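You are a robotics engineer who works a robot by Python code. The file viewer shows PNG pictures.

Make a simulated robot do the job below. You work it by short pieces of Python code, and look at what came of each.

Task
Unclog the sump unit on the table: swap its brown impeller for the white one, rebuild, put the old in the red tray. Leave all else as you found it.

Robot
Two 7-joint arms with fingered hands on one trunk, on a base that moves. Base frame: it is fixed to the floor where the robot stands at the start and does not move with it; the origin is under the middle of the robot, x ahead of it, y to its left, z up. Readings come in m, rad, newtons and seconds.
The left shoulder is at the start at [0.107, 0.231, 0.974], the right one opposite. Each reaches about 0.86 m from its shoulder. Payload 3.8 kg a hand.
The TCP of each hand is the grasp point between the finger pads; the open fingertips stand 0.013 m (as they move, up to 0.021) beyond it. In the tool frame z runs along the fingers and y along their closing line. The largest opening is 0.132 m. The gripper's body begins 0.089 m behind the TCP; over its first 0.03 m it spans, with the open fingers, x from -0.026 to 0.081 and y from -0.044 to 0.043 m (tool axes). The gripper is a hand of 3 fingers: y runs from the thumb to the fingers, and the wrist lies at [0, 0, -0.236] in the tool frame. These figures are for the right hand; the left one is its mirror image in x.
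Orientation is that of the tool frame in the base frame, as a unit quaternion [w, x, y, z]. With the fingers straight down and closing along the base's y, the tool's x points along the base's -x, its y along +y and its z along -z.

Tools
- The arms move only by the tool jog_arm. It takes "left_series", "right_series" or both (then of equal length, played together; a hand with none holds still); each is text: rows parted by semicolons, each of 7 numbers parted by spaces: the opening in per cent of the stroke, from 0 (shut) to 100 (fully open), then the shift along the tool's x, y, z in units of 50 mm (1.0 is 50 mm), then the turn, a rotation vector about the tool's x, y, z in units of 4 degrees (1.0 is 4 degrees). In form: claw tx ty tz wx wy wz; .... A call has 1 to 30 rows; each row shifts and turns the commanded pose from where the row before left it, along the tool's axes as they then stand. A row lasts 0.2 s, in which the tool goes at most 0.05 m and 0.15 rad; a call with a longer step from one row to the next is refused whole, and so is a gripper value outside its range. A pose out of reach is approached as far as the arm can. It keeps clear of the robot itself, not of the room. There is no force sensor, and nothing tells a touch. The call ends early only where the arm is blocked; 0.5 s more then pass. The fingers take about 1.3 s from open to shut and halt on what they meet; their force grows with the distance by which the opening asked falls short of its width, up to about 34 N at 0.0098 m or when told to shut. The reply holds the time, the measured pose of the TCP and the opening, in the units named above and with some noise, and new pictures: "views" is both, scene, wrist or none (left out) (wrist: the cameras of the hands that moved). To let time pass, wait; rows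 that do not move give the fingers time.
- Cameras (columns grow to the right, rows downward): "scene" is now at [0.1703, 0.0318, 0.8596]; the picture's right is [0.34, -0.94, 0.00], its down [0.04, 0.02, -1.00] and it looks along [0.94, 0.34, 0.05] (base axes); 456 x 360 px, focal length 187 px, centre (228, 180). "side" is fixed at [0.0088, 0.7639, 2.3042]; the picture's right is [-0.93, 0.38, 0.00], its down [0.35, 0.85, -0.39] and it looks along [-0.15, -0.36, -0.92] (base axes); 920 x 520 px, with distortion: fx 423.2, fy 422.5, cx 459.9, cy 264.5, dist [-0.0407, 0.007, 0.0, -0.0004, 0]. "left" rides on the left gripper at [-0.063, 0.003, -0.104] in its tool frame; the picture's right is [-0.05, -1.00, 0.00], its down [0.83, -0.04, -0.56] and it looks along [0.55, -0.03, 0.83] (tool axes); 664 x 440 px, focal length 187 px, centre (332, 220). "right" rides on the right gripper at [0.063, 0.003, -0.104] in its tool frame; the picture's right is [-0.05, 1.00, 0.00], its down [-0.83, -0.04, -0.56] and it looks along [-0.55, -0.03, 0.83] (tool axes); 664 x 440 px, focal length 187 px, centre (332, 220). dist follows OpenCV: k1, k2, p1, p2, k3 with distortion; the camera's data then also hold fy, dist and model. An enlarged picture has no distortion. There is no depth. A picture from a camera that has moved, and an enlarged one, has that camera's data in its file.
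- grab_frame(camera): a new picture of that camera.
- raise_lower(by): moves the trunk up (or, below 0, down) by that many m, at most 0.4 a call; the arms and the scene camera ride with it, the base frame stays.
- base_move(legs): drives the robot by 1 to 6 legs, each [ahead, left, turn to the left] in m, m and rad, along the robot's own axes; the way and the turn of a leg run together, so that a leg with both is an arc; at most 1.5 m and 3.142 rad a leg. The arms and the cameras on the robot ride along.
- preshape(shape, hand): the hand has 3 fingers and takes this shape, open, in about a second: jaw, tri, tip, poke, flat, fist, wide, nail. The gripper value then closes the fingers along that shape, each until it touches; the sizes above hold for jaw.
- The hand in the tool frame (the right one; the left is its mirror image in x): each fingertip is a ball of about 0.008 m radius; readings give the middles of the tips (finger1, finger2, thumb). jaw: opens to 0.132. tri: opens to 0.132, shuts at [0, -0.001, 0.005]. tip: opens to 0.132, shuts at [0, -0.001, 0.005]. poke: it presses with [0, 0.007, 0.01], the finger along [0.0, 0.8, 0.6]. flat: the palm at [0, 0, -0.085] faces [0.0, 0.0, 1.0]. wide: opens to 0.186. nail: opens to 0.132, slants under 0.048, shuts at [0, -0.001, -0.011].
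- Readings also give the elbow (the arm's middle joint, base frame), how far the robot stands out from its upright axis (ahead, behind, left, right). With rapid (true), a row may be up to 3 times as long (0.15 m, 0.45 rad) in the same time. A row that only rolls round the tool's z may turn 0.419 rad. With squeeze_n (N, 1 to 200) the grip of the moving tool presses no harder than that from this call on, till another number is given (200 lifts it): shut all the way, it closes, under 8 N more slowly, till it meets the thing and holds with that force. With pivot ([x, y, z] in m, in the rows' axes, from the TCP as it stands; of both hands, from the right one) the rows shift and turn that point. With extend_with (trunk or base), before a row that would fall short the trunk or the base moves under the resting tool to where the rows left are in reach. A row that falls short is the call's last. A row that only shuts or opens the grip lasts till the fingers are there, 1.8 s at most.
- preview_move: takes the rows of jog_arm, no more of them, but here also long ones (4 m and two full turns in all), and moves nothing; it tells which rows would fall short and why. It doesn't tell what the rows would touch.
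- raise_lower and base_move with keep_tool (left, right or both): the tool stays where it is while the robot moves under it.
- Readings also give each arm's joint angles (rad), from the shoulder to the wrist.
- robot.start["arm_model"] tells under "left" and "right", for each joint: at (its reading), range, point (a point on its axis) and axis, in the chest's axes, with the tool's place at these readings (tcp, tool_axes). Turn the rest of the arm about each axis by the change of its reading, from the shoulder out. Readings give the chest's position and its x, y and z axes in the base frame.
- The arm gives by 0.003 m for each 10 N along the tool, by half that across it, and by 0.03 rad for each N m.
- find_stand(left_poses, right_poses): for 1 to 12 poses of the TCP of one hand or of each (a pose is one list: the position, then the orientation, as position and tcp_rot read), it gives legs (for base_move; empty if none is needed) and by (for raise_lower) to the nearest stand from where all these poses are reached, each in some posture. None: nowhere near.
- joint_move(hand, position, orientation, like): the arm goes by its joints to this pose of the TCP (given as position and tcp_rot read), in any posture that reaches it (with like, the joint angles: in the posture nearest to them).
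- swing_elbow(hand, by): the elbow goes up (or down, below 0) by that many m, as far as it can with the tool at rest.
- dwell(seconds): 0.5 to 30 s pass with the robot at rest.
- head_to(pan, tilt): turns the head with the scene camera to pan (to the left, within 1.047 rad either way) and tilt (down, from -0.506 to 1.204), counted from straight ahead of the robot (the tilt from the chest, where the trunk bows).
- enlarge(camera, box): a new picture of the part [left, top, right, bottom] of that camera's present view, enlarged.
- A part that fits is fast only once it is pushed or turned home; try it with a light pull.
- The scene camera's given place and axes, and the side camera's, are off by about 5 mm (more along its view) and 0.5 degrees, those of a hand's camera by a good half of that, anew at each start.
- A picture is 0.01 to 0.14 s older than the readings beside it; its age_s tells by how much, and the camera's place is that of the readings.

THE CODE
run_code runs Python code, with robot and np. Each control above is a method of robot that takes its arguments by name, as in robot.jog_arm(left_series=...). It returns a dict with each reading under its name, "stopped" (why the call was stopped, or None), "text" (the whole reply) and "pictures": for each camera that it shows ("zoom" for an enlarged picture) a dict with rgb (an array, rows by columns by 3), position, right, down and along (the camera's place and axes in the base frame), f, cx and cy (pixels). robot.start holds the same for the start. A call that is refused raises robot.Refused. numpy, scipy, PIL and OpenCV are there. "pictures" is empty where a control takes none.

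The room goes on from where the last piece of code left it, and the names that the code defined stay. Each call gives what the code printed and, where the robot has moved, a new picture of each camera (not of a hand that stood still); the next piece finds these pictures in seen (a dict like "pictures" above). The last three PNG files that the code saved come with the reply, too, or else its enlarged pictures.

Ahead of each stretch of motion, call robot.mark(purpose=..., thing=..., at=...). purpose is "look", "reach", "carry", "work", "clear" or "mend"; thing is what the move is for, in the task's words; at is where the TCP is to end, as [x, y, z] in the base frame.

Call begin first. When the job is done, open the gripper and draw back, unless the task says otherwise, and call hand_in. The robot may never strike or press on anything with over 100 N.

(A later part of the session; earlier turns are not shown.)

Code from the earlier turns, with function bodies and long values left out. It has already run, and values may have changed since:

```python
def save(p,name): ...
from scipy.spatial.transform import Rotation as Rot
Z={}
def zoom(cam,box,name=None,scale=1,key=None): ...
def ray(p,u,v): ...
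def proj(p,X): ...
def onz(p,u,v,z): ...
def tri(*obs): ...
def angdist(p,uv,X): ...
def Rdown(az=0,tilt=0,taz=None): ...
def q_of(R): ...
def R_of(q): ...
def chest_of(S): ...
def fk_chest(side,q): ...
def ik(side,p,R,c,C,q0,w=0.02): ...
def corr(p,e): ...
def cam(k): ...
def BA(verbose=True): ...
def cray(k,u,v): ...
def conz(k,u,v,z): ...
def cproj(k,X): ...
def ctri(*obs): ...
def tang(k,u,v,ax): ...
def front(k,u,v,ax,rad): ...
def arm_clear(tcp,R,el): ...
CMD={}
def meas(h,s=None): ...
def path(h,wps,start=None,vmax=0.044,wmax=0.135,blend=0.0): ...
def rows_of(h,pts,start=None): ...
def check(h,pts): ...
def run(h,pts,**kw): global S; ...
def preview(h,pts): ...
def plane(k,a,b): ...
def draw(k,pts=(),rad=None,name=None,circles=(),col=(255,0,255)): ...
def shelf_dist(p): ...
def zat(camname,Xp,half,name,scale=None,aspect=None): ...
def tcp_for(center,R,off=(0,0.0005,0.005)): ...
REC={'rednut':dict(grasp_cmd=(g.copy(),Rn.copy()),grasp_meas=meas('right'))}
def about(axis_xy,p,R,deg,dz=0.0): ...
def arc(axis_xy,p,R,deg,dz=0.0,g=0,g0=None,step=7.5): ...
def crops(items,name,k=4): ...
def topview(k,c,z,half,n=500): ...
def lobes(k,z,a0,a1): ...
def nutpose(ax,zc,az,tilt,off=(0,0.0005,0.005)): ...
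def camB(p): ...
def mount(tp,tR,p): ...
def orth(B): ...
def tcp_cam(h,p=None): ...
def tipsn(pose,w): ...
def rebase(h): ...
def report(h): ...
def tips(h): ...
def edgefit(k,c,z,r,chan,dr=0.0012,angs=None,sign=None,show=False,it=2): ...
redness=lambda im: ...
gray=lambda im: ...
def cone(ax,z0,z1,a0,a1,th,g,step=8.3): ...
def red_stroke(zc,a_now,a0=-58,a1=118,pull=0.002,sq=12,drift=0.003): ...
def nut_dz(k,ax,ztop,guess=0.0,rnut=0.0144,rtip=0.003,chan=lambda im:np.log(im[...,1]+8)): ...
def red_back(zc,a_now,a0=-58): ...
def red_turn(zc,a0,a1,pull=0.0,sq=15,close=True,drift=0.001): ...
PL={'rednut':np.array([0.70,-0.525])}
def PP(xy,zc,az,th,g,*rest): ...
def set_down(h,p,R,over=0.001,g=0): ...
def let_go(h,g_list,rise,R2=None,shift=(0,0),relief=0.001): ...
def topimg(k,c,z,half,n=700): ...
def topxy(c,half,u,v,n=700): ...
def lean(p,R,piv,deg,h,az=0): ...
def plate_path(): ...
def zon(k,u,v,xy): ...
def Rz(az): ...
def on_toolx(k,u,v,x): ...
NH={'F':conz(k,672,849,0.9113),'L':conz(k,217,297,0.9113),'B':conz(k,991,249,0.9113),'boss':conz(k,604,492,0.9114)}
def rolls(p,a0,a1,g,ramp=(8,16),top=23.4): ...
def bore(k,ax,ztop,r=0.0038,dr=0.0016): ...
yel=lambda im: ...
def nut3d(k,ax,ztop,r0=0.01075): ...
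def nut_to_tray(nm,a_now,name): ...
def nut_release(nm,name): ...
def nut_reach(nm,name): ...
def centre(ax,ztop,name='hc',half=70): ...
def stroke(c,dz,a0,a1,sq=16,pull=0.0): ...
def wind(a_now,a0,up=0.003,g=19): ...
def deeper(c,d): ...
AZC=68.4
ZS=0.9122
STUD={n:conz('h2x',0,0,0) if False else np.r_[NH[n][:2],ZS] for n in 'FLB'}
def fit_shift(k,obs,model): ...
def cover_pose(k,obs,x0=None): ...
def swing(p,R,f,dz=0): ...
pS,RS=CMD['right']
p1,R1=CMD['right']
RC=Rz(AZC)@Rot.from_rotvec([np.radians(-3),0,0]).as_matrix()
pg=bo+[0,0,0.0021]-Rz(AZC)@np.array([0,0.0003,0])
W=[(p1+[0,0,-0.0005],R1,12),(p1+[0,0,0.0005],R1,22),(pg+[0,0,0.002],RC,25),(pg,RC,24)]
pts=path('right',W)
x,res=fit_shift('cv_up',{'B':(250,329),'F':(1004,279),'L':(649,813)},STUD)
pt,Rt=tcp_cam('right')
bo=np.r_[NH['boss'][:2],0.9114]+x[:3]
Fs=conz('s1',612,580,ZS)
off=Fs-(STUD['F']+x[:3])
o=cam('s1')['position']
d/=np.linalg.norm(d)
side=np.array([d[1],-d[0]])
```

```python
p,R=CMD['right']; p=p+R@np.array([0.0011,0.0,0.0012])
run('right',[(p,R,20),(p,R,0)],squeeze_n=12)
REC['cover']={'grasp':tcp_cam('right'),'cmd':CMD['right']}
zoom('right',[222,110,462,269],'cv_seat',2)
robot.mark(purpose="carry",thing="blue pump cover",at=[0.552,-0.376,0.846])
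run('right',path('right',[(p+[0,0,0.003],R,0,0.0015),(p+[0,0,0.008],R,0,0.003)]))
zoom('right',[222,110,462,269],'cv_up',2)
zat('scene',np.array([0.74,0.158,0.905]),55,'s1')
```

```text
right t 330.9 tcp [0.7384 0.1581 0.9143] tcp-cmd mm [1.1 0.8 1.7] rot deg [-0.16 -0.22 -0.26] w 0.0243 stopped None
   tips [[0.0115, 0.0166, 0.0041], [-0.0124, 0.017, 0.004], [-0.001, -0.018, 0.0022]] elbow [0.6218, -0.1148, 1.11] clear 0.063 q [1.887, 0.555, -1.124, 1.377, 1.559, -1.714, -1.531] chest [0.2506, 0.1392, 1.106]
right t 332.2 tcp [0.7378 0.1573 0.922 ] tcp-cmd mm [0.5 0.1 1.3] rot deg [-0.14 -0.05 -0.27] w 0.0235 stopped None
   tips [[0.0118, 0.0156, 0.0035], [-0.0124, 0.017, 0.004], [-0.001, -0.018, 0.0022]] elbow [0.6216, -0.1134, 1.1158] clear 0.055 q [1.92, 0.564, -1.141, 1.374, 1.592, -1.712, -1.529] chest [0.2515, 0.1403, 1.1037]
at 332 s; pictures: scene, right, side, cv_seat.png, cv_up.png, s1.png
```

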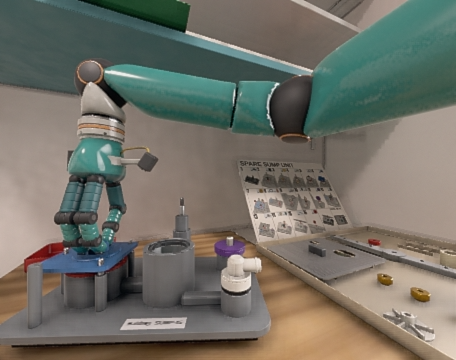

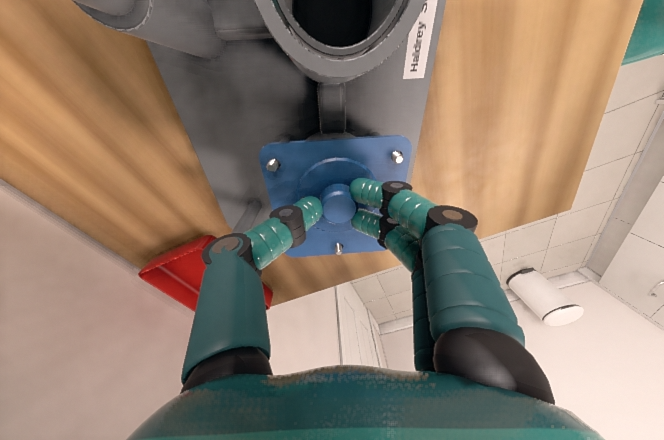

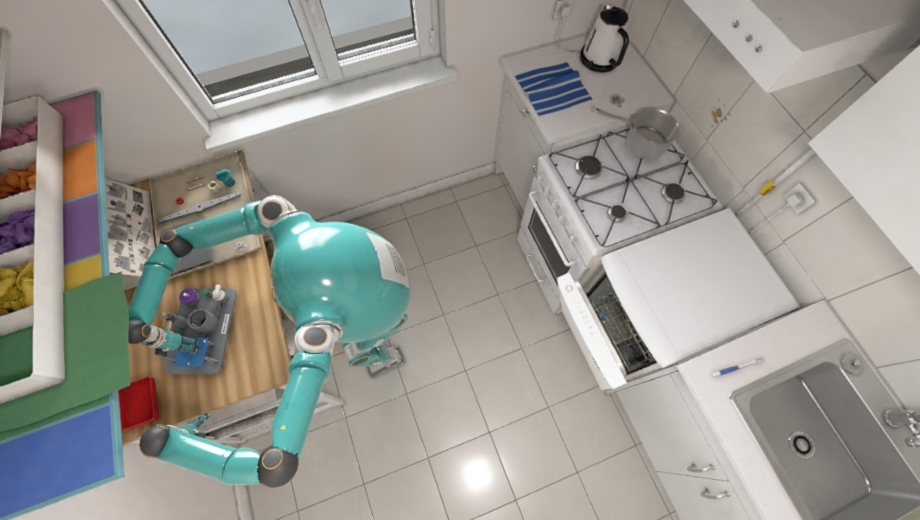

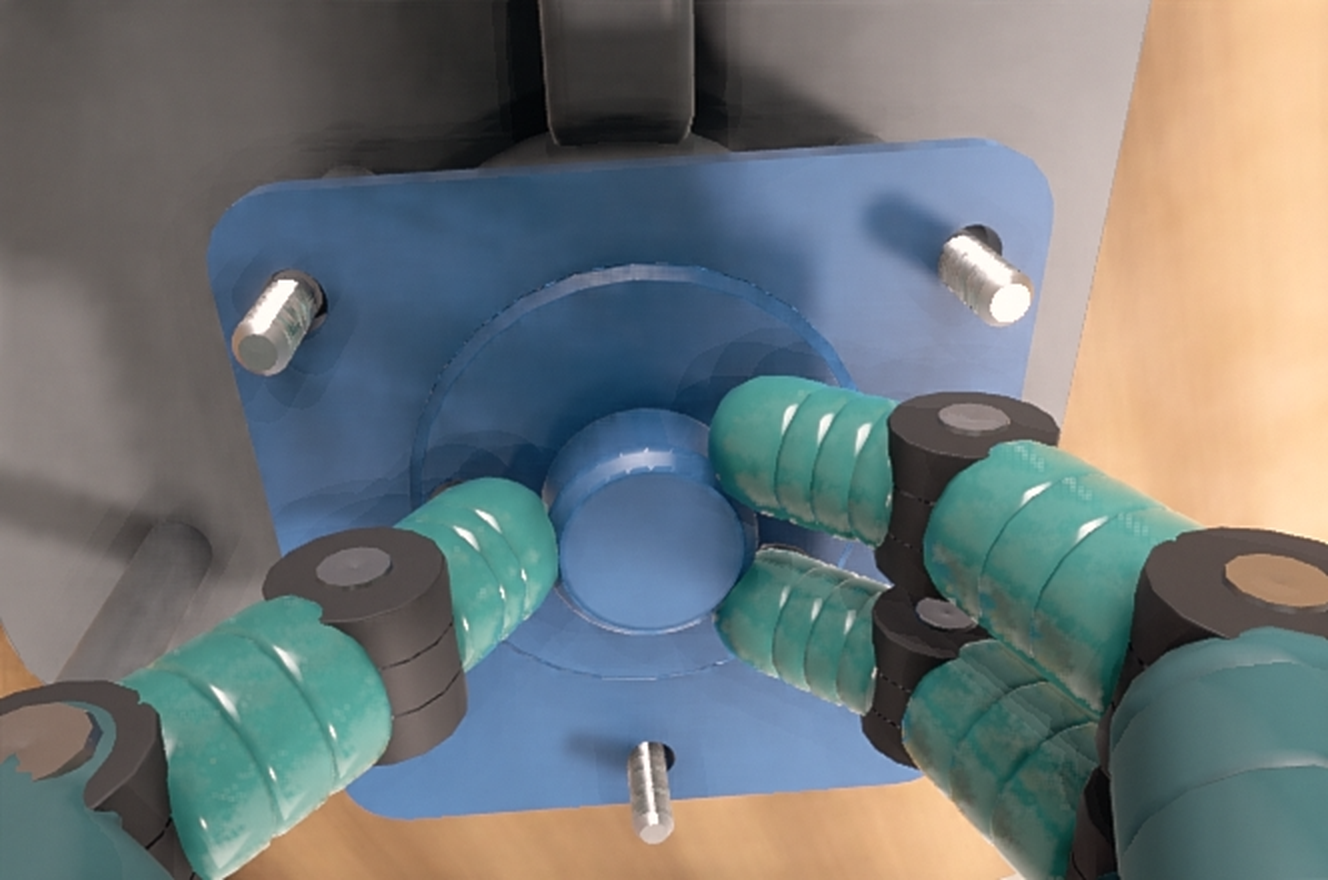

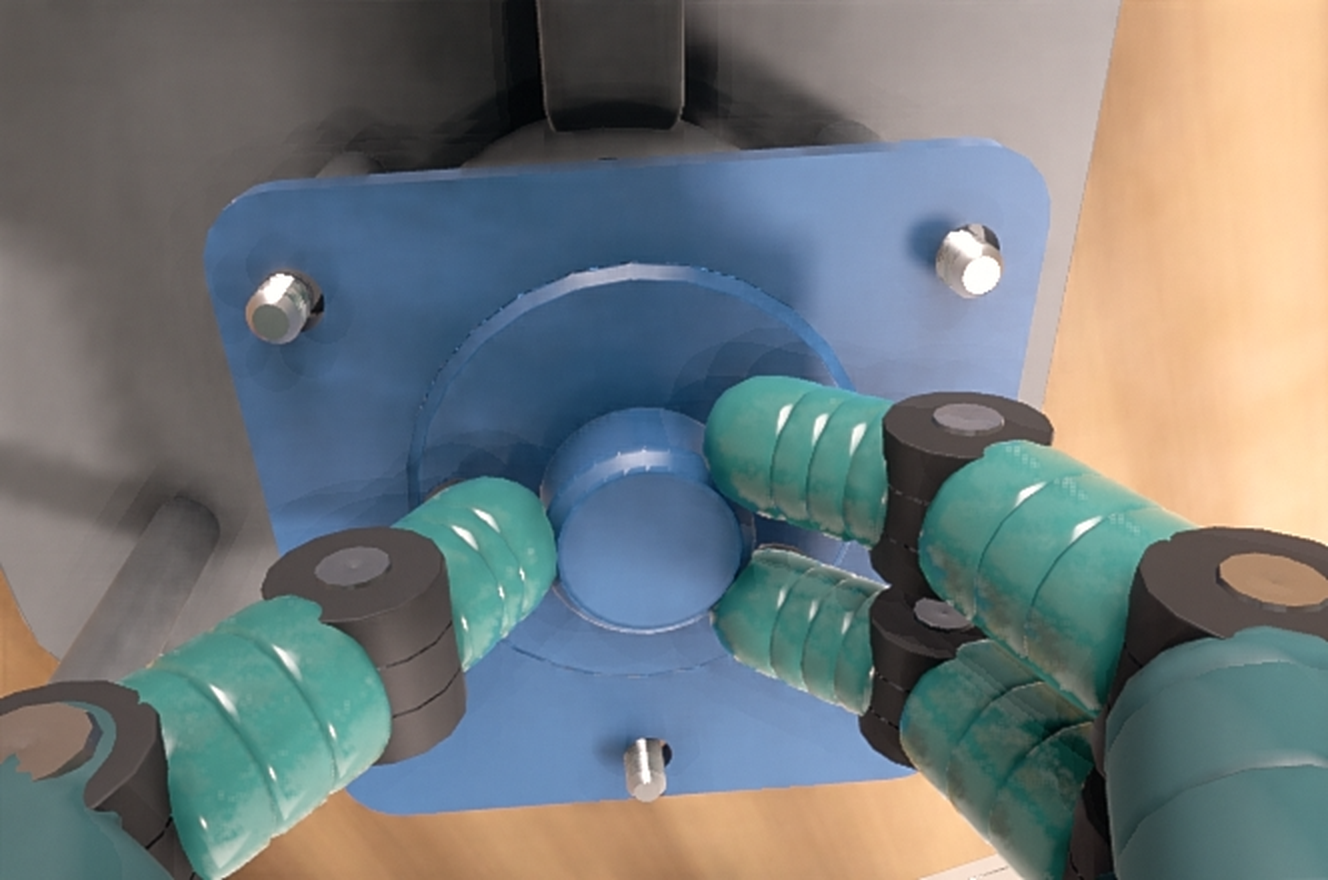

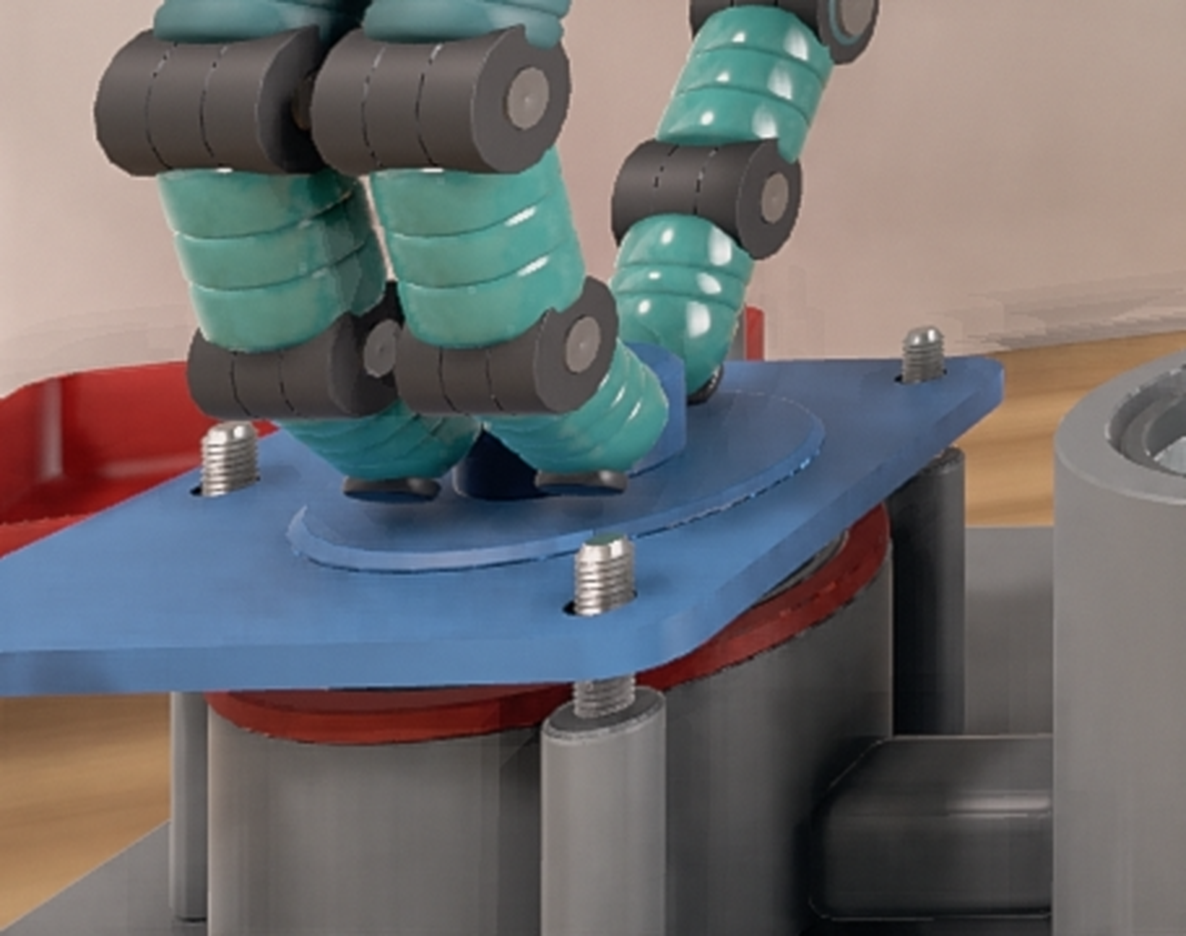

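```python
p,R=CMD['right']; s=R@np.array([-0.0003,-0.0008,0]); s[2]=0
run('right',path('right',[(p+s+[0,0,0.003],R,0,0.004),(p+s+[0,0,0.018],R,0,0.004)]))
zoom('right',[222,110,462,269],'cv_up',2)
zat('scene',np.array([0.74,0.158,0.905]),55,'s1')
```

```text
right t 333.5 tcp [0.7398 0.1576 0.9394] tcp-cmd mm [1.6 0.3 0.7] rot deg [-0.17 -0.11 -0.27] w 0.0235 stopped None
   tips [[0.0118, 0.0156, 0.0035], [-0.0124, 0.017, 0.004], [-0.001, -0.018, 0.0022]] elbow [0.6227, -0.1107, 1.1267] clear 0.038 q [1.944, 0.565, -1.124, 1.361, 1.609, -1.74, -1.534] chest [0.2514, 0.1403, 1.1038]
at 334 s; pictures: scene, right, side, cv_up.png, s1.png
```

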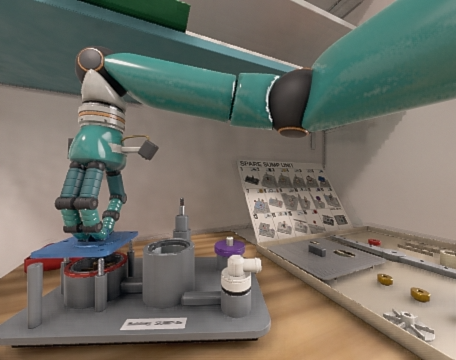

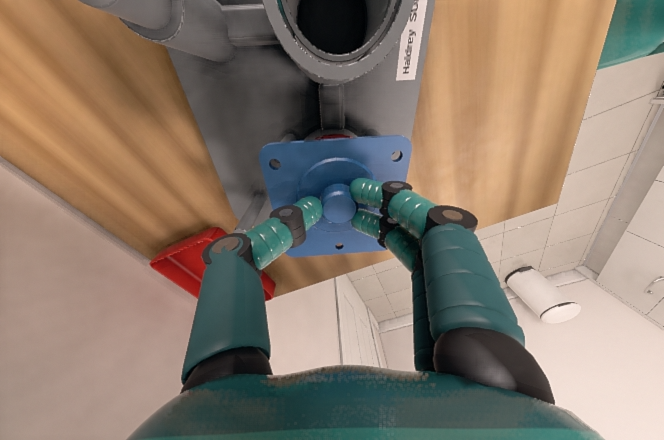

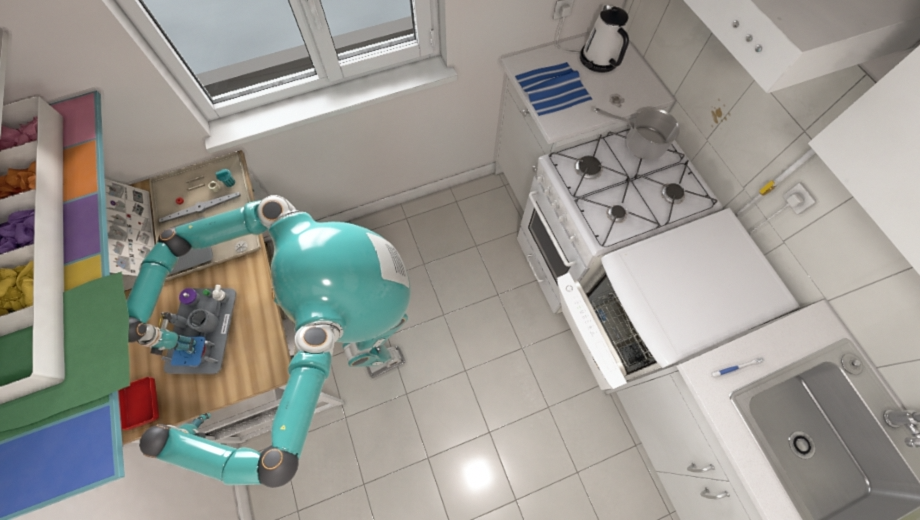

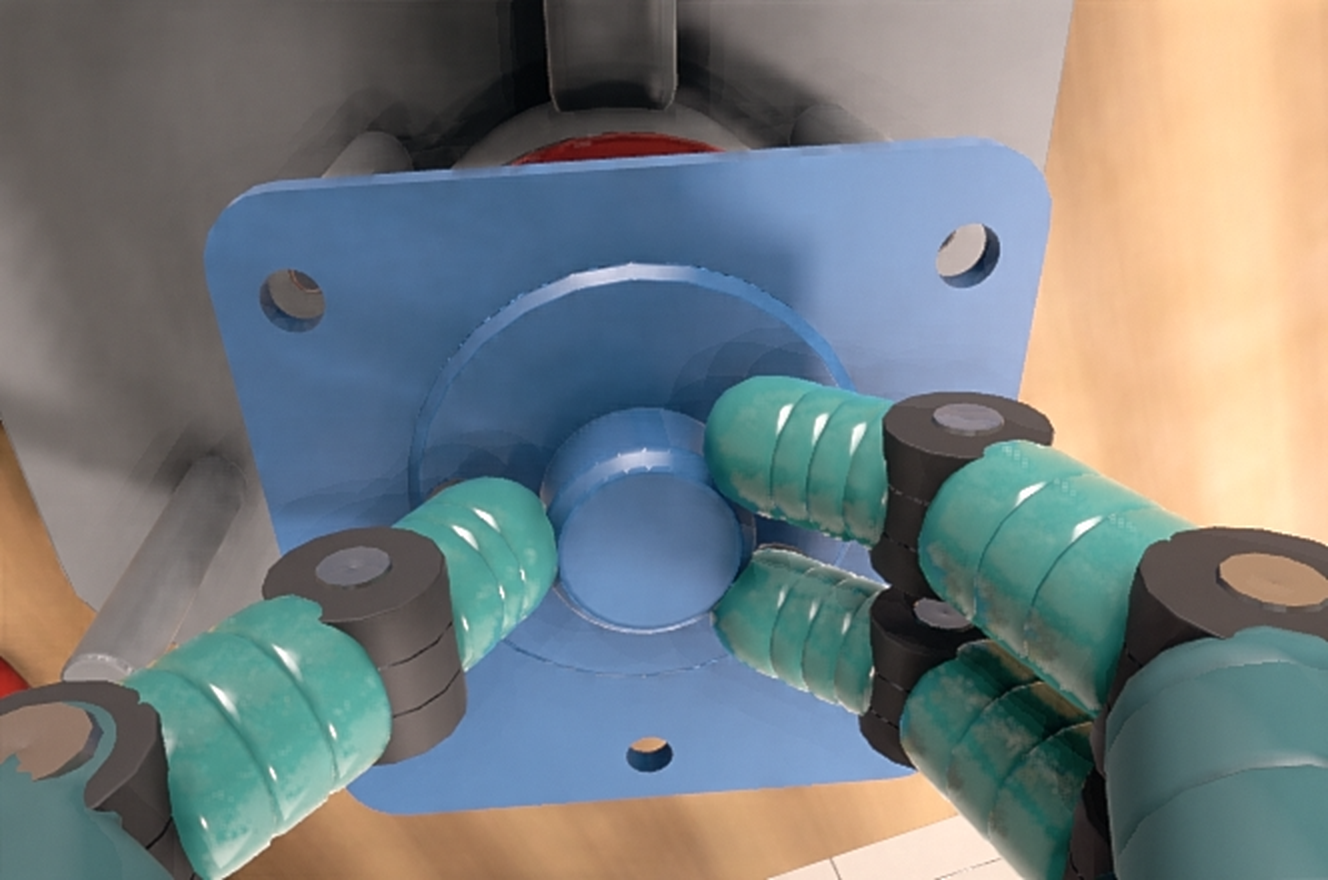

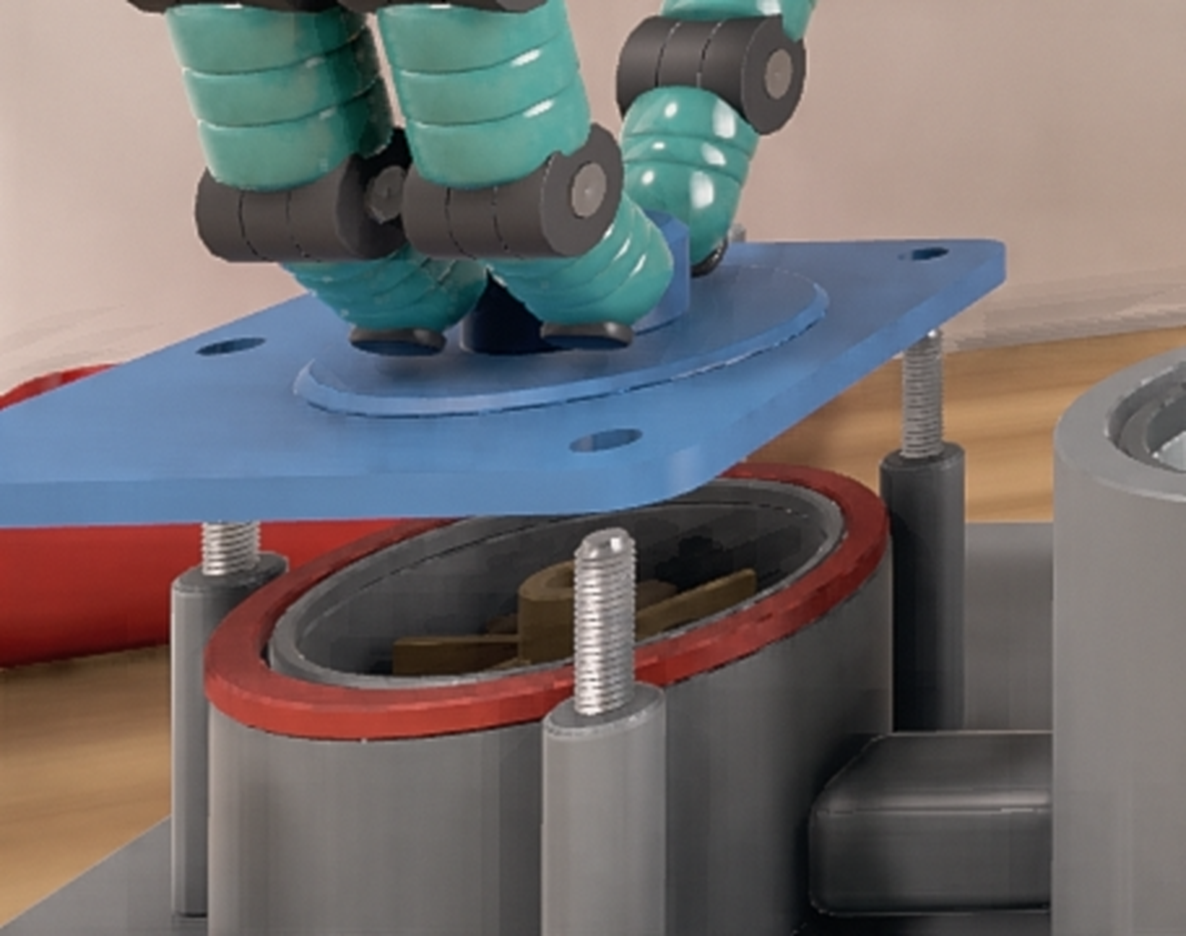

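```python
Z['cv_ref']=Z['cv_up']; REC['cover']['up']=tcp_cam('right')
X3=Rot.from_rotvec([np.radians(-3),0,0]).as_matrix()
def RCv(az): return Rz(az)@X3
p,R=CMD['right']; t=PL['cover']
W=[(p+[-0.004,0,0.018],R,0,0.02),((0.635,0.03,0.966),RCv(48),0,0.036),((0.585,-0.18,0.94),RCv(24),0,0.04),((t[0]+0.003,t[1]+0.012,0.885),RCv(2),0,0.04),((t[0],t[1],0.857),RCv(0),0,0.016)]
pts=path('right',W); check('right',pts); run('right',pts); rebase('right')
zoom('right',[132,60,532,325],'h1',2)
zat('scene',np.array([0.74,0.158,0.885]),45,'ws')
zat('side',np.array([0.74,0.158,0.885]),26,'wd')
```

```text
rows 19 shelf clearance 0.021 at row 1 ik err 0.0000 q [ 1.18  2.16 -1.25  1.99  1.96 -1.02 -1.48] elbow [ 0.29  -0.391  1.238]
right t 337.7 tcp [ 0.552  -0.3735  0.8576] tcp-cmd mm [0.  2.5 0.6] rot deg [-0.35  0.22 -0.1 ] w 0.0225 stopped None
   tips [[0.0118, 0.0156, 0.0035], [-0.0124, 0.017, 0.004], [0.0005, -0.0187, 0.0031]] elbow [0.2891, -0.394, 1.2346] clear 0.201 q [1.203, 2.157, -1.267, 1.991, 1.943, -1.037, -1.461] chest [0.2508, 0.14, 1.1044]
at 338 s; pictures: scene, right, side, h1.png, ws.png, wd.png
```

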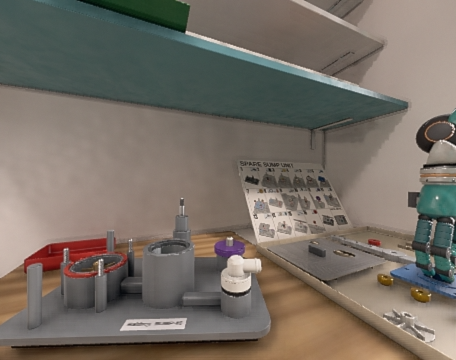

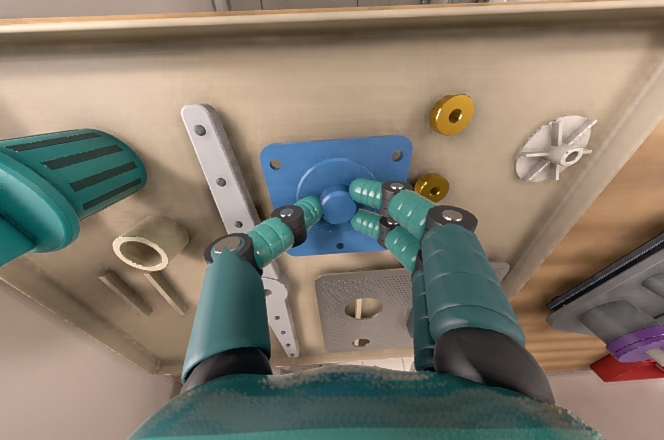

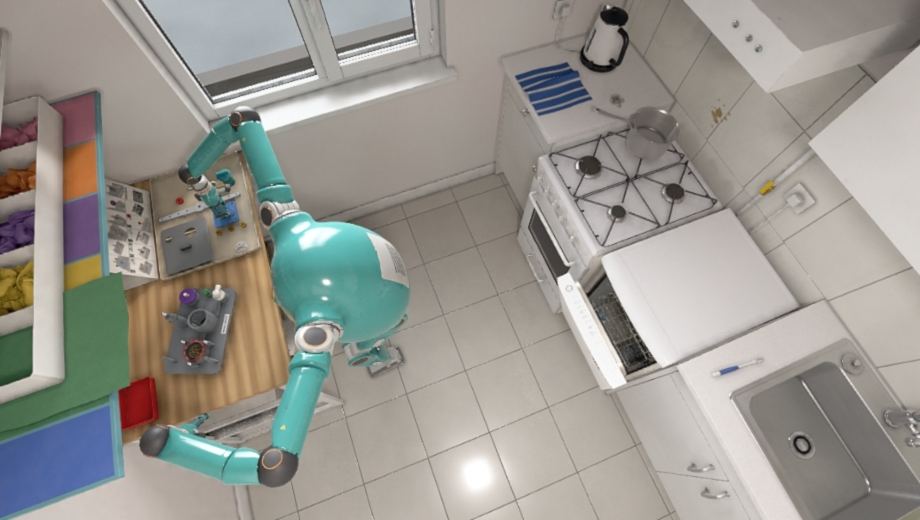

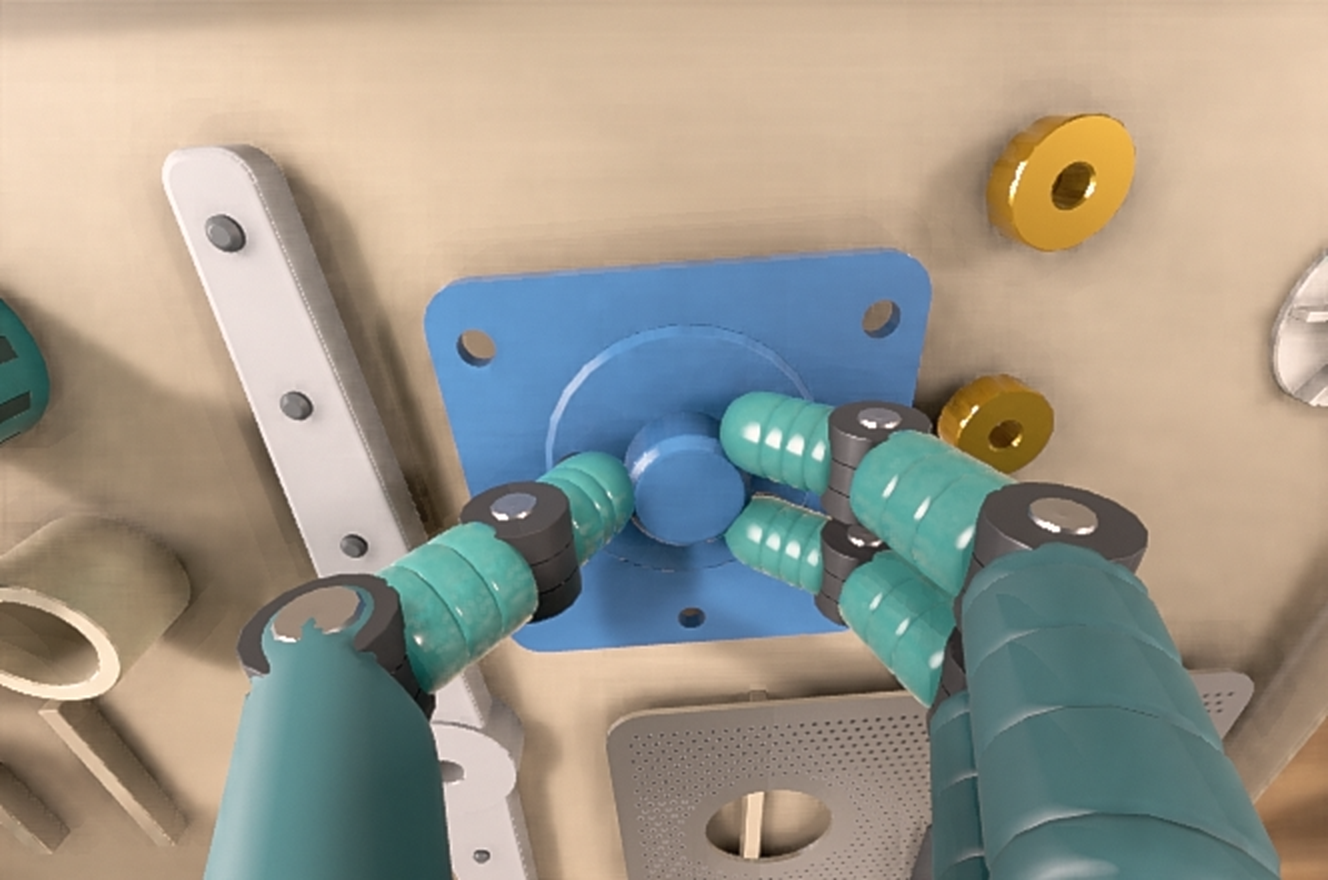

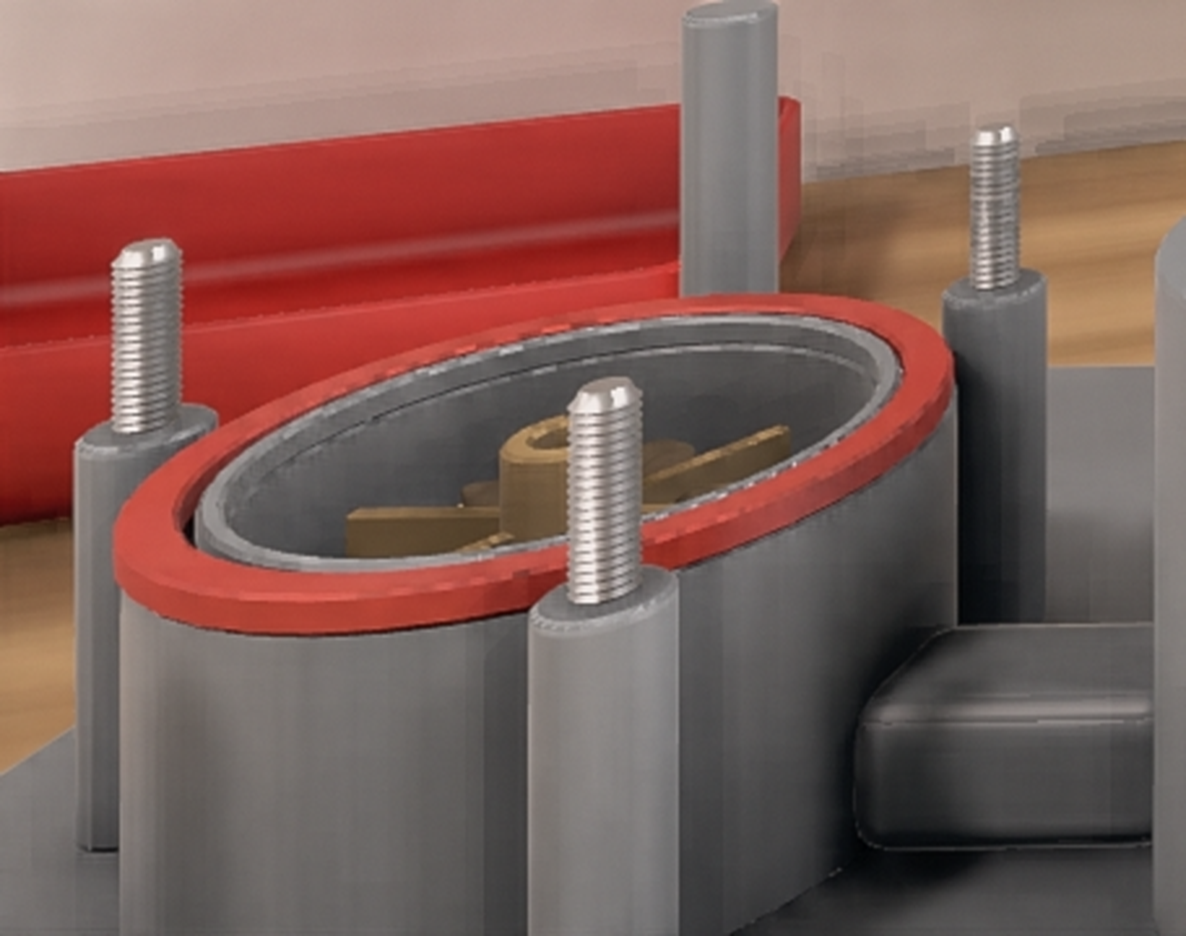

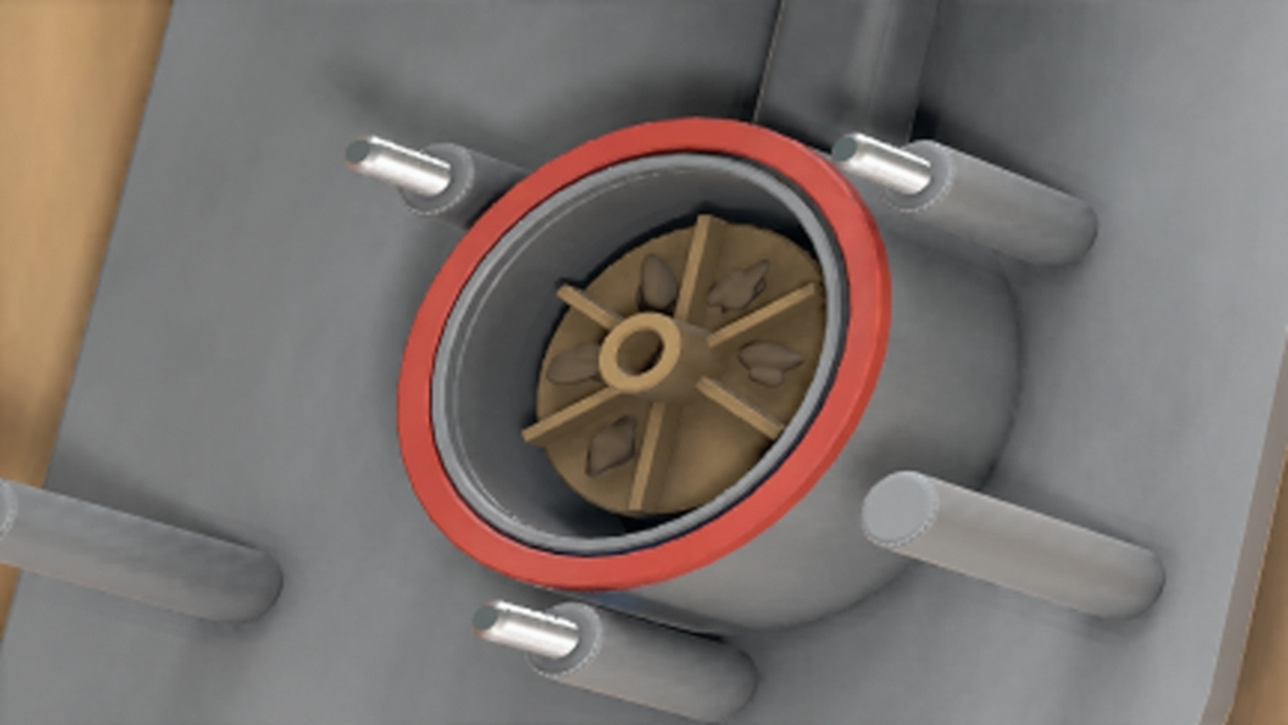

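```python
set_down('right',np.r_[PL['cover'],0.8448],RCv(0),over=0.001)
REC['cover']['tray']=tcp_cam('right')
for n,a,b in (('F',(604,388),(847,152)),('L',(147,249),(484,622)),('B',(995,133),(358,153)),('hub',(557,440),(640,352))):
    print(n,ctri(('ws',*a),('wd',*b)))
hub=ctri(('ws',557,440),('wd',640,352))[0]
print('vane tips',ctri(('ws',349,513),('wd',637,508)),ctri(('ws',785,427),('wd',705,216)))
for nm,uvs,z in (('gasket out',[(398,410),(700,117),(880,290),(600,588)],0.8925),('gasket in',[(430,410),(700,151),(849,300),(600,557)],0.8925),('lip in',[(447,410),(700,168),(826,300),(600,538)],0.8915),('hub',[(599,352),(680,348),(645,313),(635,391)],hub[2])):
    P=np.array([conz('wd',*uv,z) for uv in uvs]); A=np.c_[2*P[:,:2],np.ones(4)]; s_=np.linalg.lstsq(A,(P[:,:2]**2).sum(1),rcond=None)[0]; print(nm,s_[:2],np.sqrt(s_[2]+s_[:2]@s_[:2]))
print('post top F',zon('ws',604,598,ctri(('ws',604,388),('wd',847,152))[0][:2]))
# white impeller
print('white hub',ctri(('wi1',664,398),('wi2',725,604)))
for nm,a,b in (('v1',(551,36),(590,262)),('v2',(903,18),(962,247)),('v3',(886,408),(984,555)),('v4',(596,722),(694,813)),('v5',(314,731),(396,823)),('v6',(264,427),(314,576)),('base6',(232,432),(288,560))):
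    print(nm,ctri(('wi1',*a),('wi2',*b)))
```

```text
right t 338.7 tcp [ 0.5538 -0.3782  0.8457] tcp-cmd mm [ 1.8 -2.2  1.9] rot deg [-0.05 -0.03 -0.14] w 0.0225 stopped None
   tips [[0.0118, 0.0156, 0.0035], [-0.0124, 0.017, 0.004], [0.0005, -0.0187, 0.0031]] elbow [0.2949, -0.3912, 1.2341] clear 0.208 q [1.189, 2.14, -1.29, 1.976, 1.941, -1.0, -1.478] chest [0.2505, 0.1402, 1.1044]
F (array([0.6912, 0.1486, 0.9121]), array([0.0002, 0.0002]))
L (array([0.7556, 0.2026, 0.912 ]), array([0.0003, 0.0003]))
B (array([0.7641, 0.119 , 0.9116]), array([0.0004, 0.0004]))
hub (array([0.7371, 0.1604, 0.8911]), array([0.0009, 0.0009]))
vane tips (array([0.7458, 0.1818, 0.8829]), array([0.0004, 0.0004])) (array([0.7255, 0.1393, 0.8914]), array([0.0017, 0.0017]))
gasket out [0.737  0.1598] 0.037834792963259437
gasket in [0.737  0.1601] 0.032745135064037964
lip in [0.7379 0.1593] 0.029796779582734478
hub [0.7378 0.1594] 0.006401880906169247
post top F [0.6912 0.1487 0.8917]
white hub (array([ 0.5329, -0.2123,  0.8407]), array([0.0004, 0.0004]))
v1 (array([ 0.5127, -0.2228,  0.8311]), array([0.0005, 0.0005]))
v2 (array([ 0.5128, -0.1996,  0.8317]), array([0.0003, 0.0003]))
v3 (array([ 0.5334, -0.1884,  0.8323]), array([0.0003, 0.0003]))
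v4 (array([ 0.5537, -0.2005,  0.8324]), array([0.0005, 0.0005]))
v5 (array([ 0.5535, -0.2241,  0.8322]), array([0.0003, 0.0003]))
v6 (array([ 0.5329, -0.2357,  0.832 ]), array([0.0005, 0.0005]))
base6 (array([ 0.5328, -0.2361,  0.8286]), array([0.0004, 0.0004]))
at 339 s; pictures: scene, right, side
```

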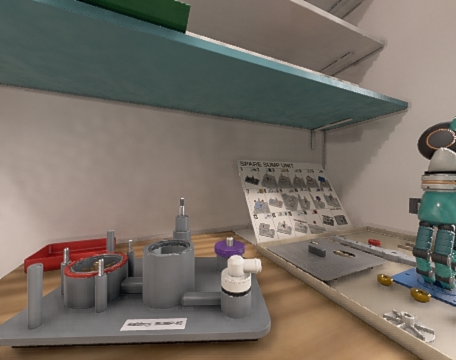

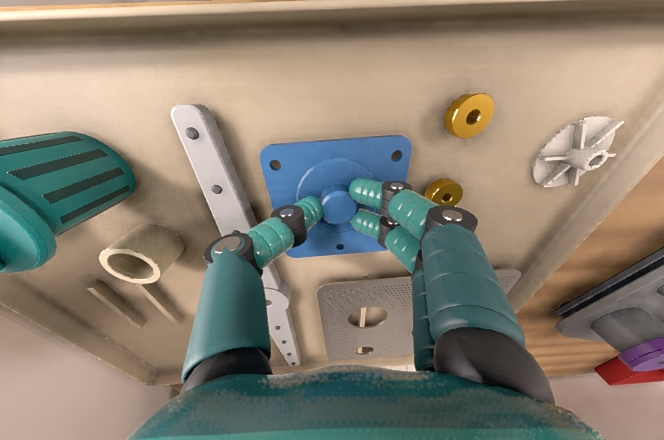

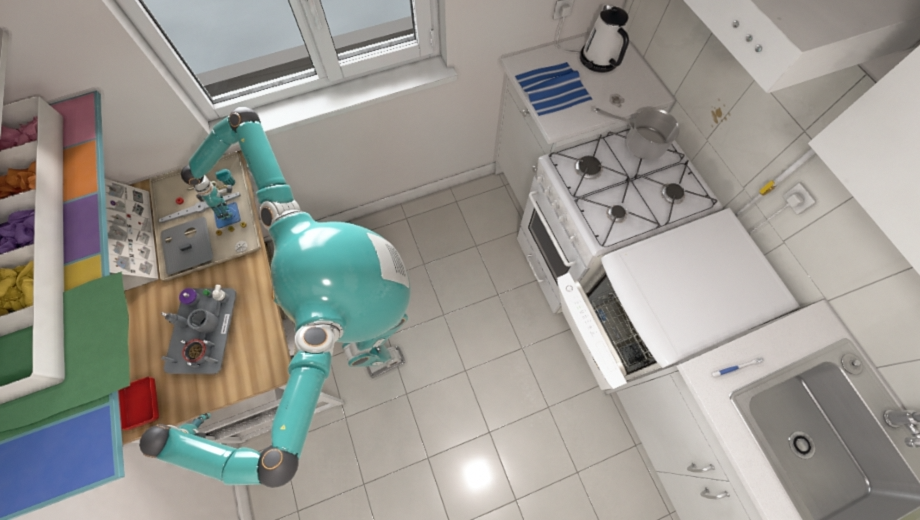

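```python
p,R=CMD['right']; PL['cover']=tcp_cam('right')[0][:2]
robot.mark(purpose="clear",thing="blue pump cover",at=[p[0],p[1],0.88])
let_go('right',[19,24],0.034,shift=(0,0.004),relief=0.0015)
zoom('right',[222,90,462,249],'cv_tray',2); rebase('right')
HB=np.array([0.7372,0.1592]); AZI=68.9
rebase('left'); print(CMD['left'])
W=[((0.68,0.37,0.965),Rz(22),60),((0.725,0.20,0.945),Rz(60),14),((HB[0],HB[1],0.94),Rz(AZI),10),((HB[0],HB[1],0.918),Rz(AZI),10)]
ptsL=path('left',W); check('left',ptsL); preview('left',ptsL)
print('table edge',[np.round(conz('cv0',*uv,0.819),3).tolist() for uv in [(480,878),(980,743)]])
print('red tray rim',[np.round(conz('rt1',*uv,0.85),3).tolist() for uv in [(520,325),(365,790),(135,0),(0,630)]])
print('red tray base',[np.round(conz('rt1',*uv,0.819),3).tolist() for uv in [(633,335),(468,752),(272,0)]], 'table edge',np.round(conz('rt1',530,875,0.819),3))
zat('side',np.array([0.85,0.25,0.85]),75,'rts')
```

```text
right t 340.3 tcp [ 0.5518 -0.3735  0.8782] tcp-cmd mm [-0.2 -1.5  0.4] rot deg [ 0.01 -0.15 -0.04] w 0.032 stopped None
   tips [[0.0119, 0.023, 0.005], [-0.0122, 0.0239, 0.0054], [0.0009, -0.0236, 0.0047]] elbow [0.2828, -0.3899, 1.2464] clear 0.189 q [1.216, 2.194, -1.234, 1.995, 1.984, -1.08, -1.484] chest [0.2506, 0.1402, 1.1044]
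(array([0.6759, 0.4915, 1.0013]), array([[-1.    , -0.0036,  0.0017],
       [-0.0036,  1.    ,  0.0003],
       [-0.0017,  0.0003, -1.    ]]))
rows 11 shelf clearance 0.019 at row 9 ik err 0.0000 q [ 2.35  0.7  -1.86  1.51 -1.09  1.22  0.76] elbow [0.593 0.405 1.244]
every row is in reach
left fingertips at the last pose, as now bent (base frame): [[0.671, 0.197, 0.913], [0.663, 0.175, 0.914], [0.806, 0.133, 0.914]]
table edge [[0.909, 0.356, 0.819], [0.696, 0.359, 0.819]]
red tray rim [[0.919, 0.176, 0.85], [0.92, 0.311, 0.85], [0.971, 0.172, 0.85], [0.985, 0.32, 0.85]]
red tray base [[0.921, 0.178, 0.819], [0.921, 0.318, 0.819], [0.983, 0.172, 0.819]] table edge [0.896 0.354 0.819]
at 340 s; pictures: scene, right, side, cv_tray.png, rts.png
```

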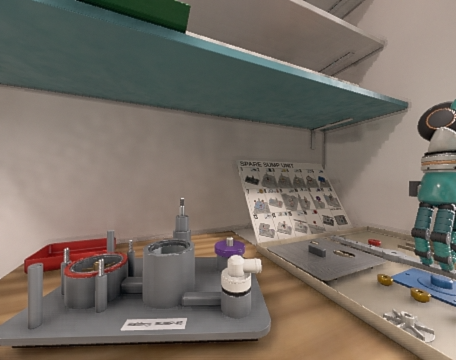

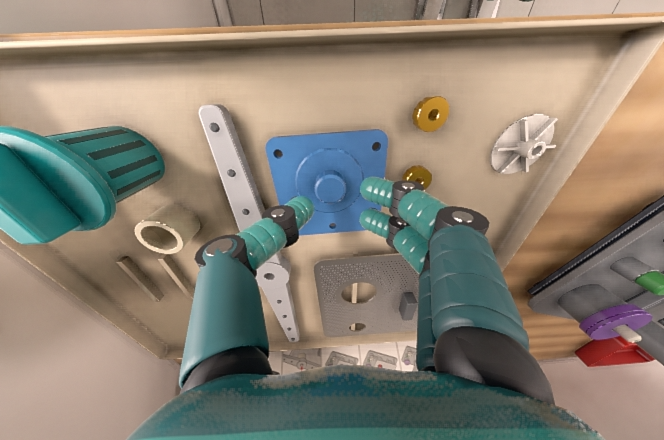

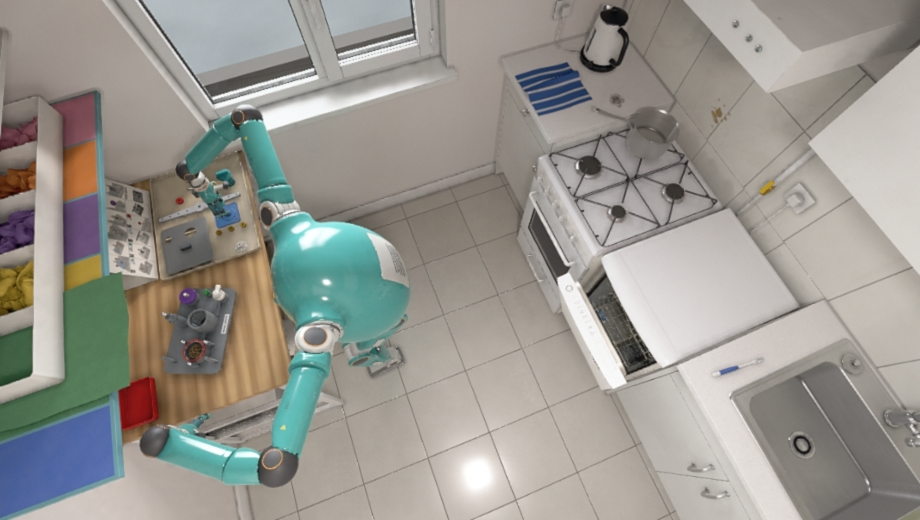

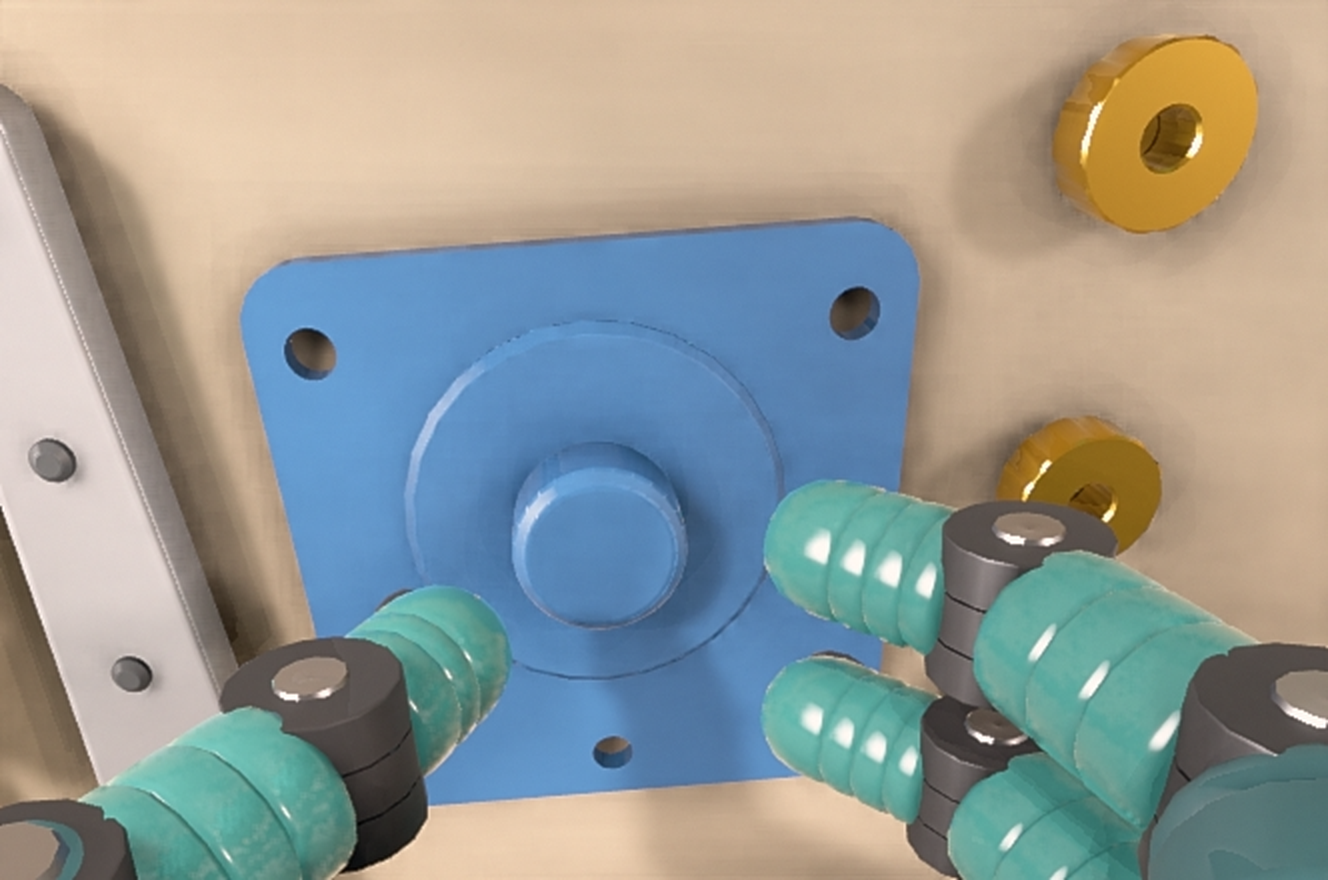

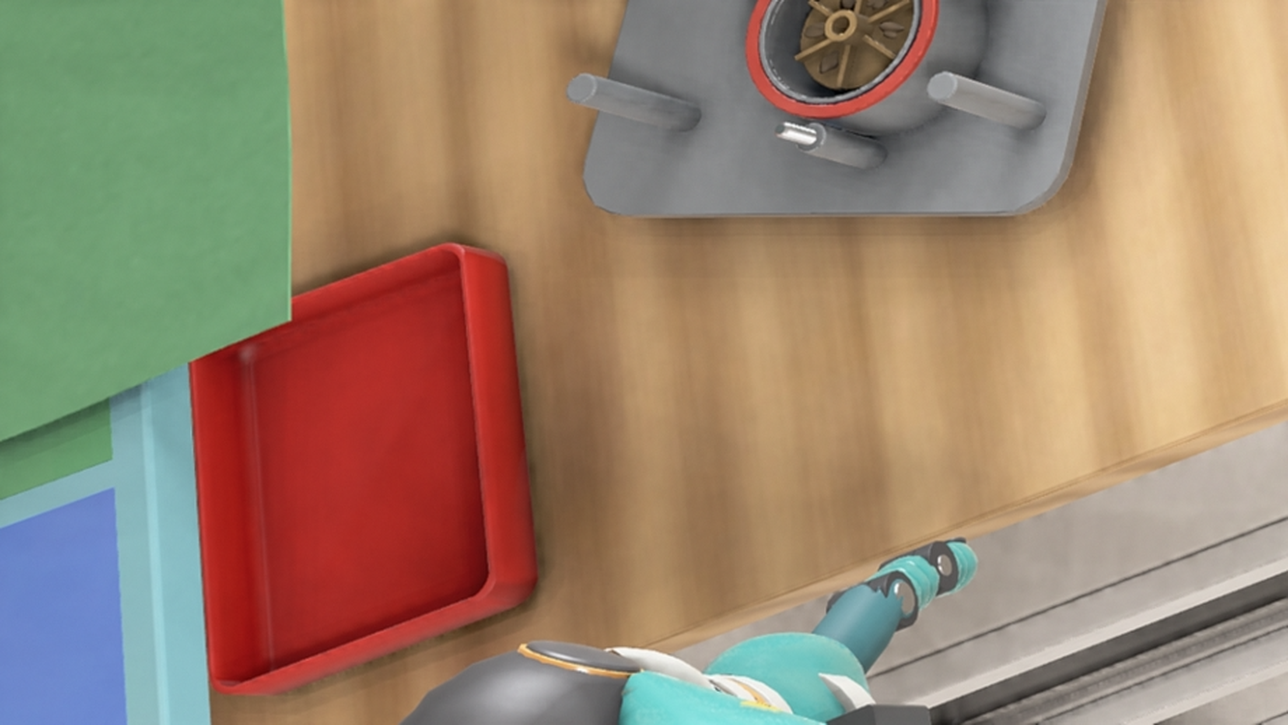

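```python
robot.mark(purpose="reach",thing="brown impeller",at=[HB[0],HB[1],0.896])
pH=np.r_[HB,0.916]-Rz(AZI)@np.array([0,0.0025,0])
W=[((0.675,0.38,0.96),Rz(22),60),((0.722,0.21,0.942),Rz(58),14),(np.r_[pH[:2],0.936],Rz(AZI),9),(pH,Rz(AZI),9)]
ptsL=path('left',W); check('left',ptsL)
run('left',ptsL); rebase('left')
zoom('left',[202,90,462,262],'lh',2)
zat('scene',np.array([0.737,0.16,0.90]),45,'s1')
```

```text
rows 11 shelf clearance 0.021 at row 9 ik err 0.0000 q [ 2.34  0.69 -1.85  1.5  -1.09  1.22  0.76] elbow [0.594 0.404 1.241]
left t 343.0 tcp [0.7388 0.1567 0.9163] tcp-cmd mm [-0.7 -1.6  0.3] rot deg [0.07 0.16 0.04] w 0.0133 stopped None
   tips [[-0.012, 0.011, 0.0038], [0.0118, 0.011, 0.0042], [0.001, -0.0132, 0.0015]] elbow [0.5937, 0.4084, 1.2394] clear 0.032 q [2.342, 0.695, -1.84, 1.499, -1.098, 1.236, 0.763] chest [0.2524, 0.1396, 1.1029]
at 343 s; pictures: scene, left, side, lh.png, s1.png
```

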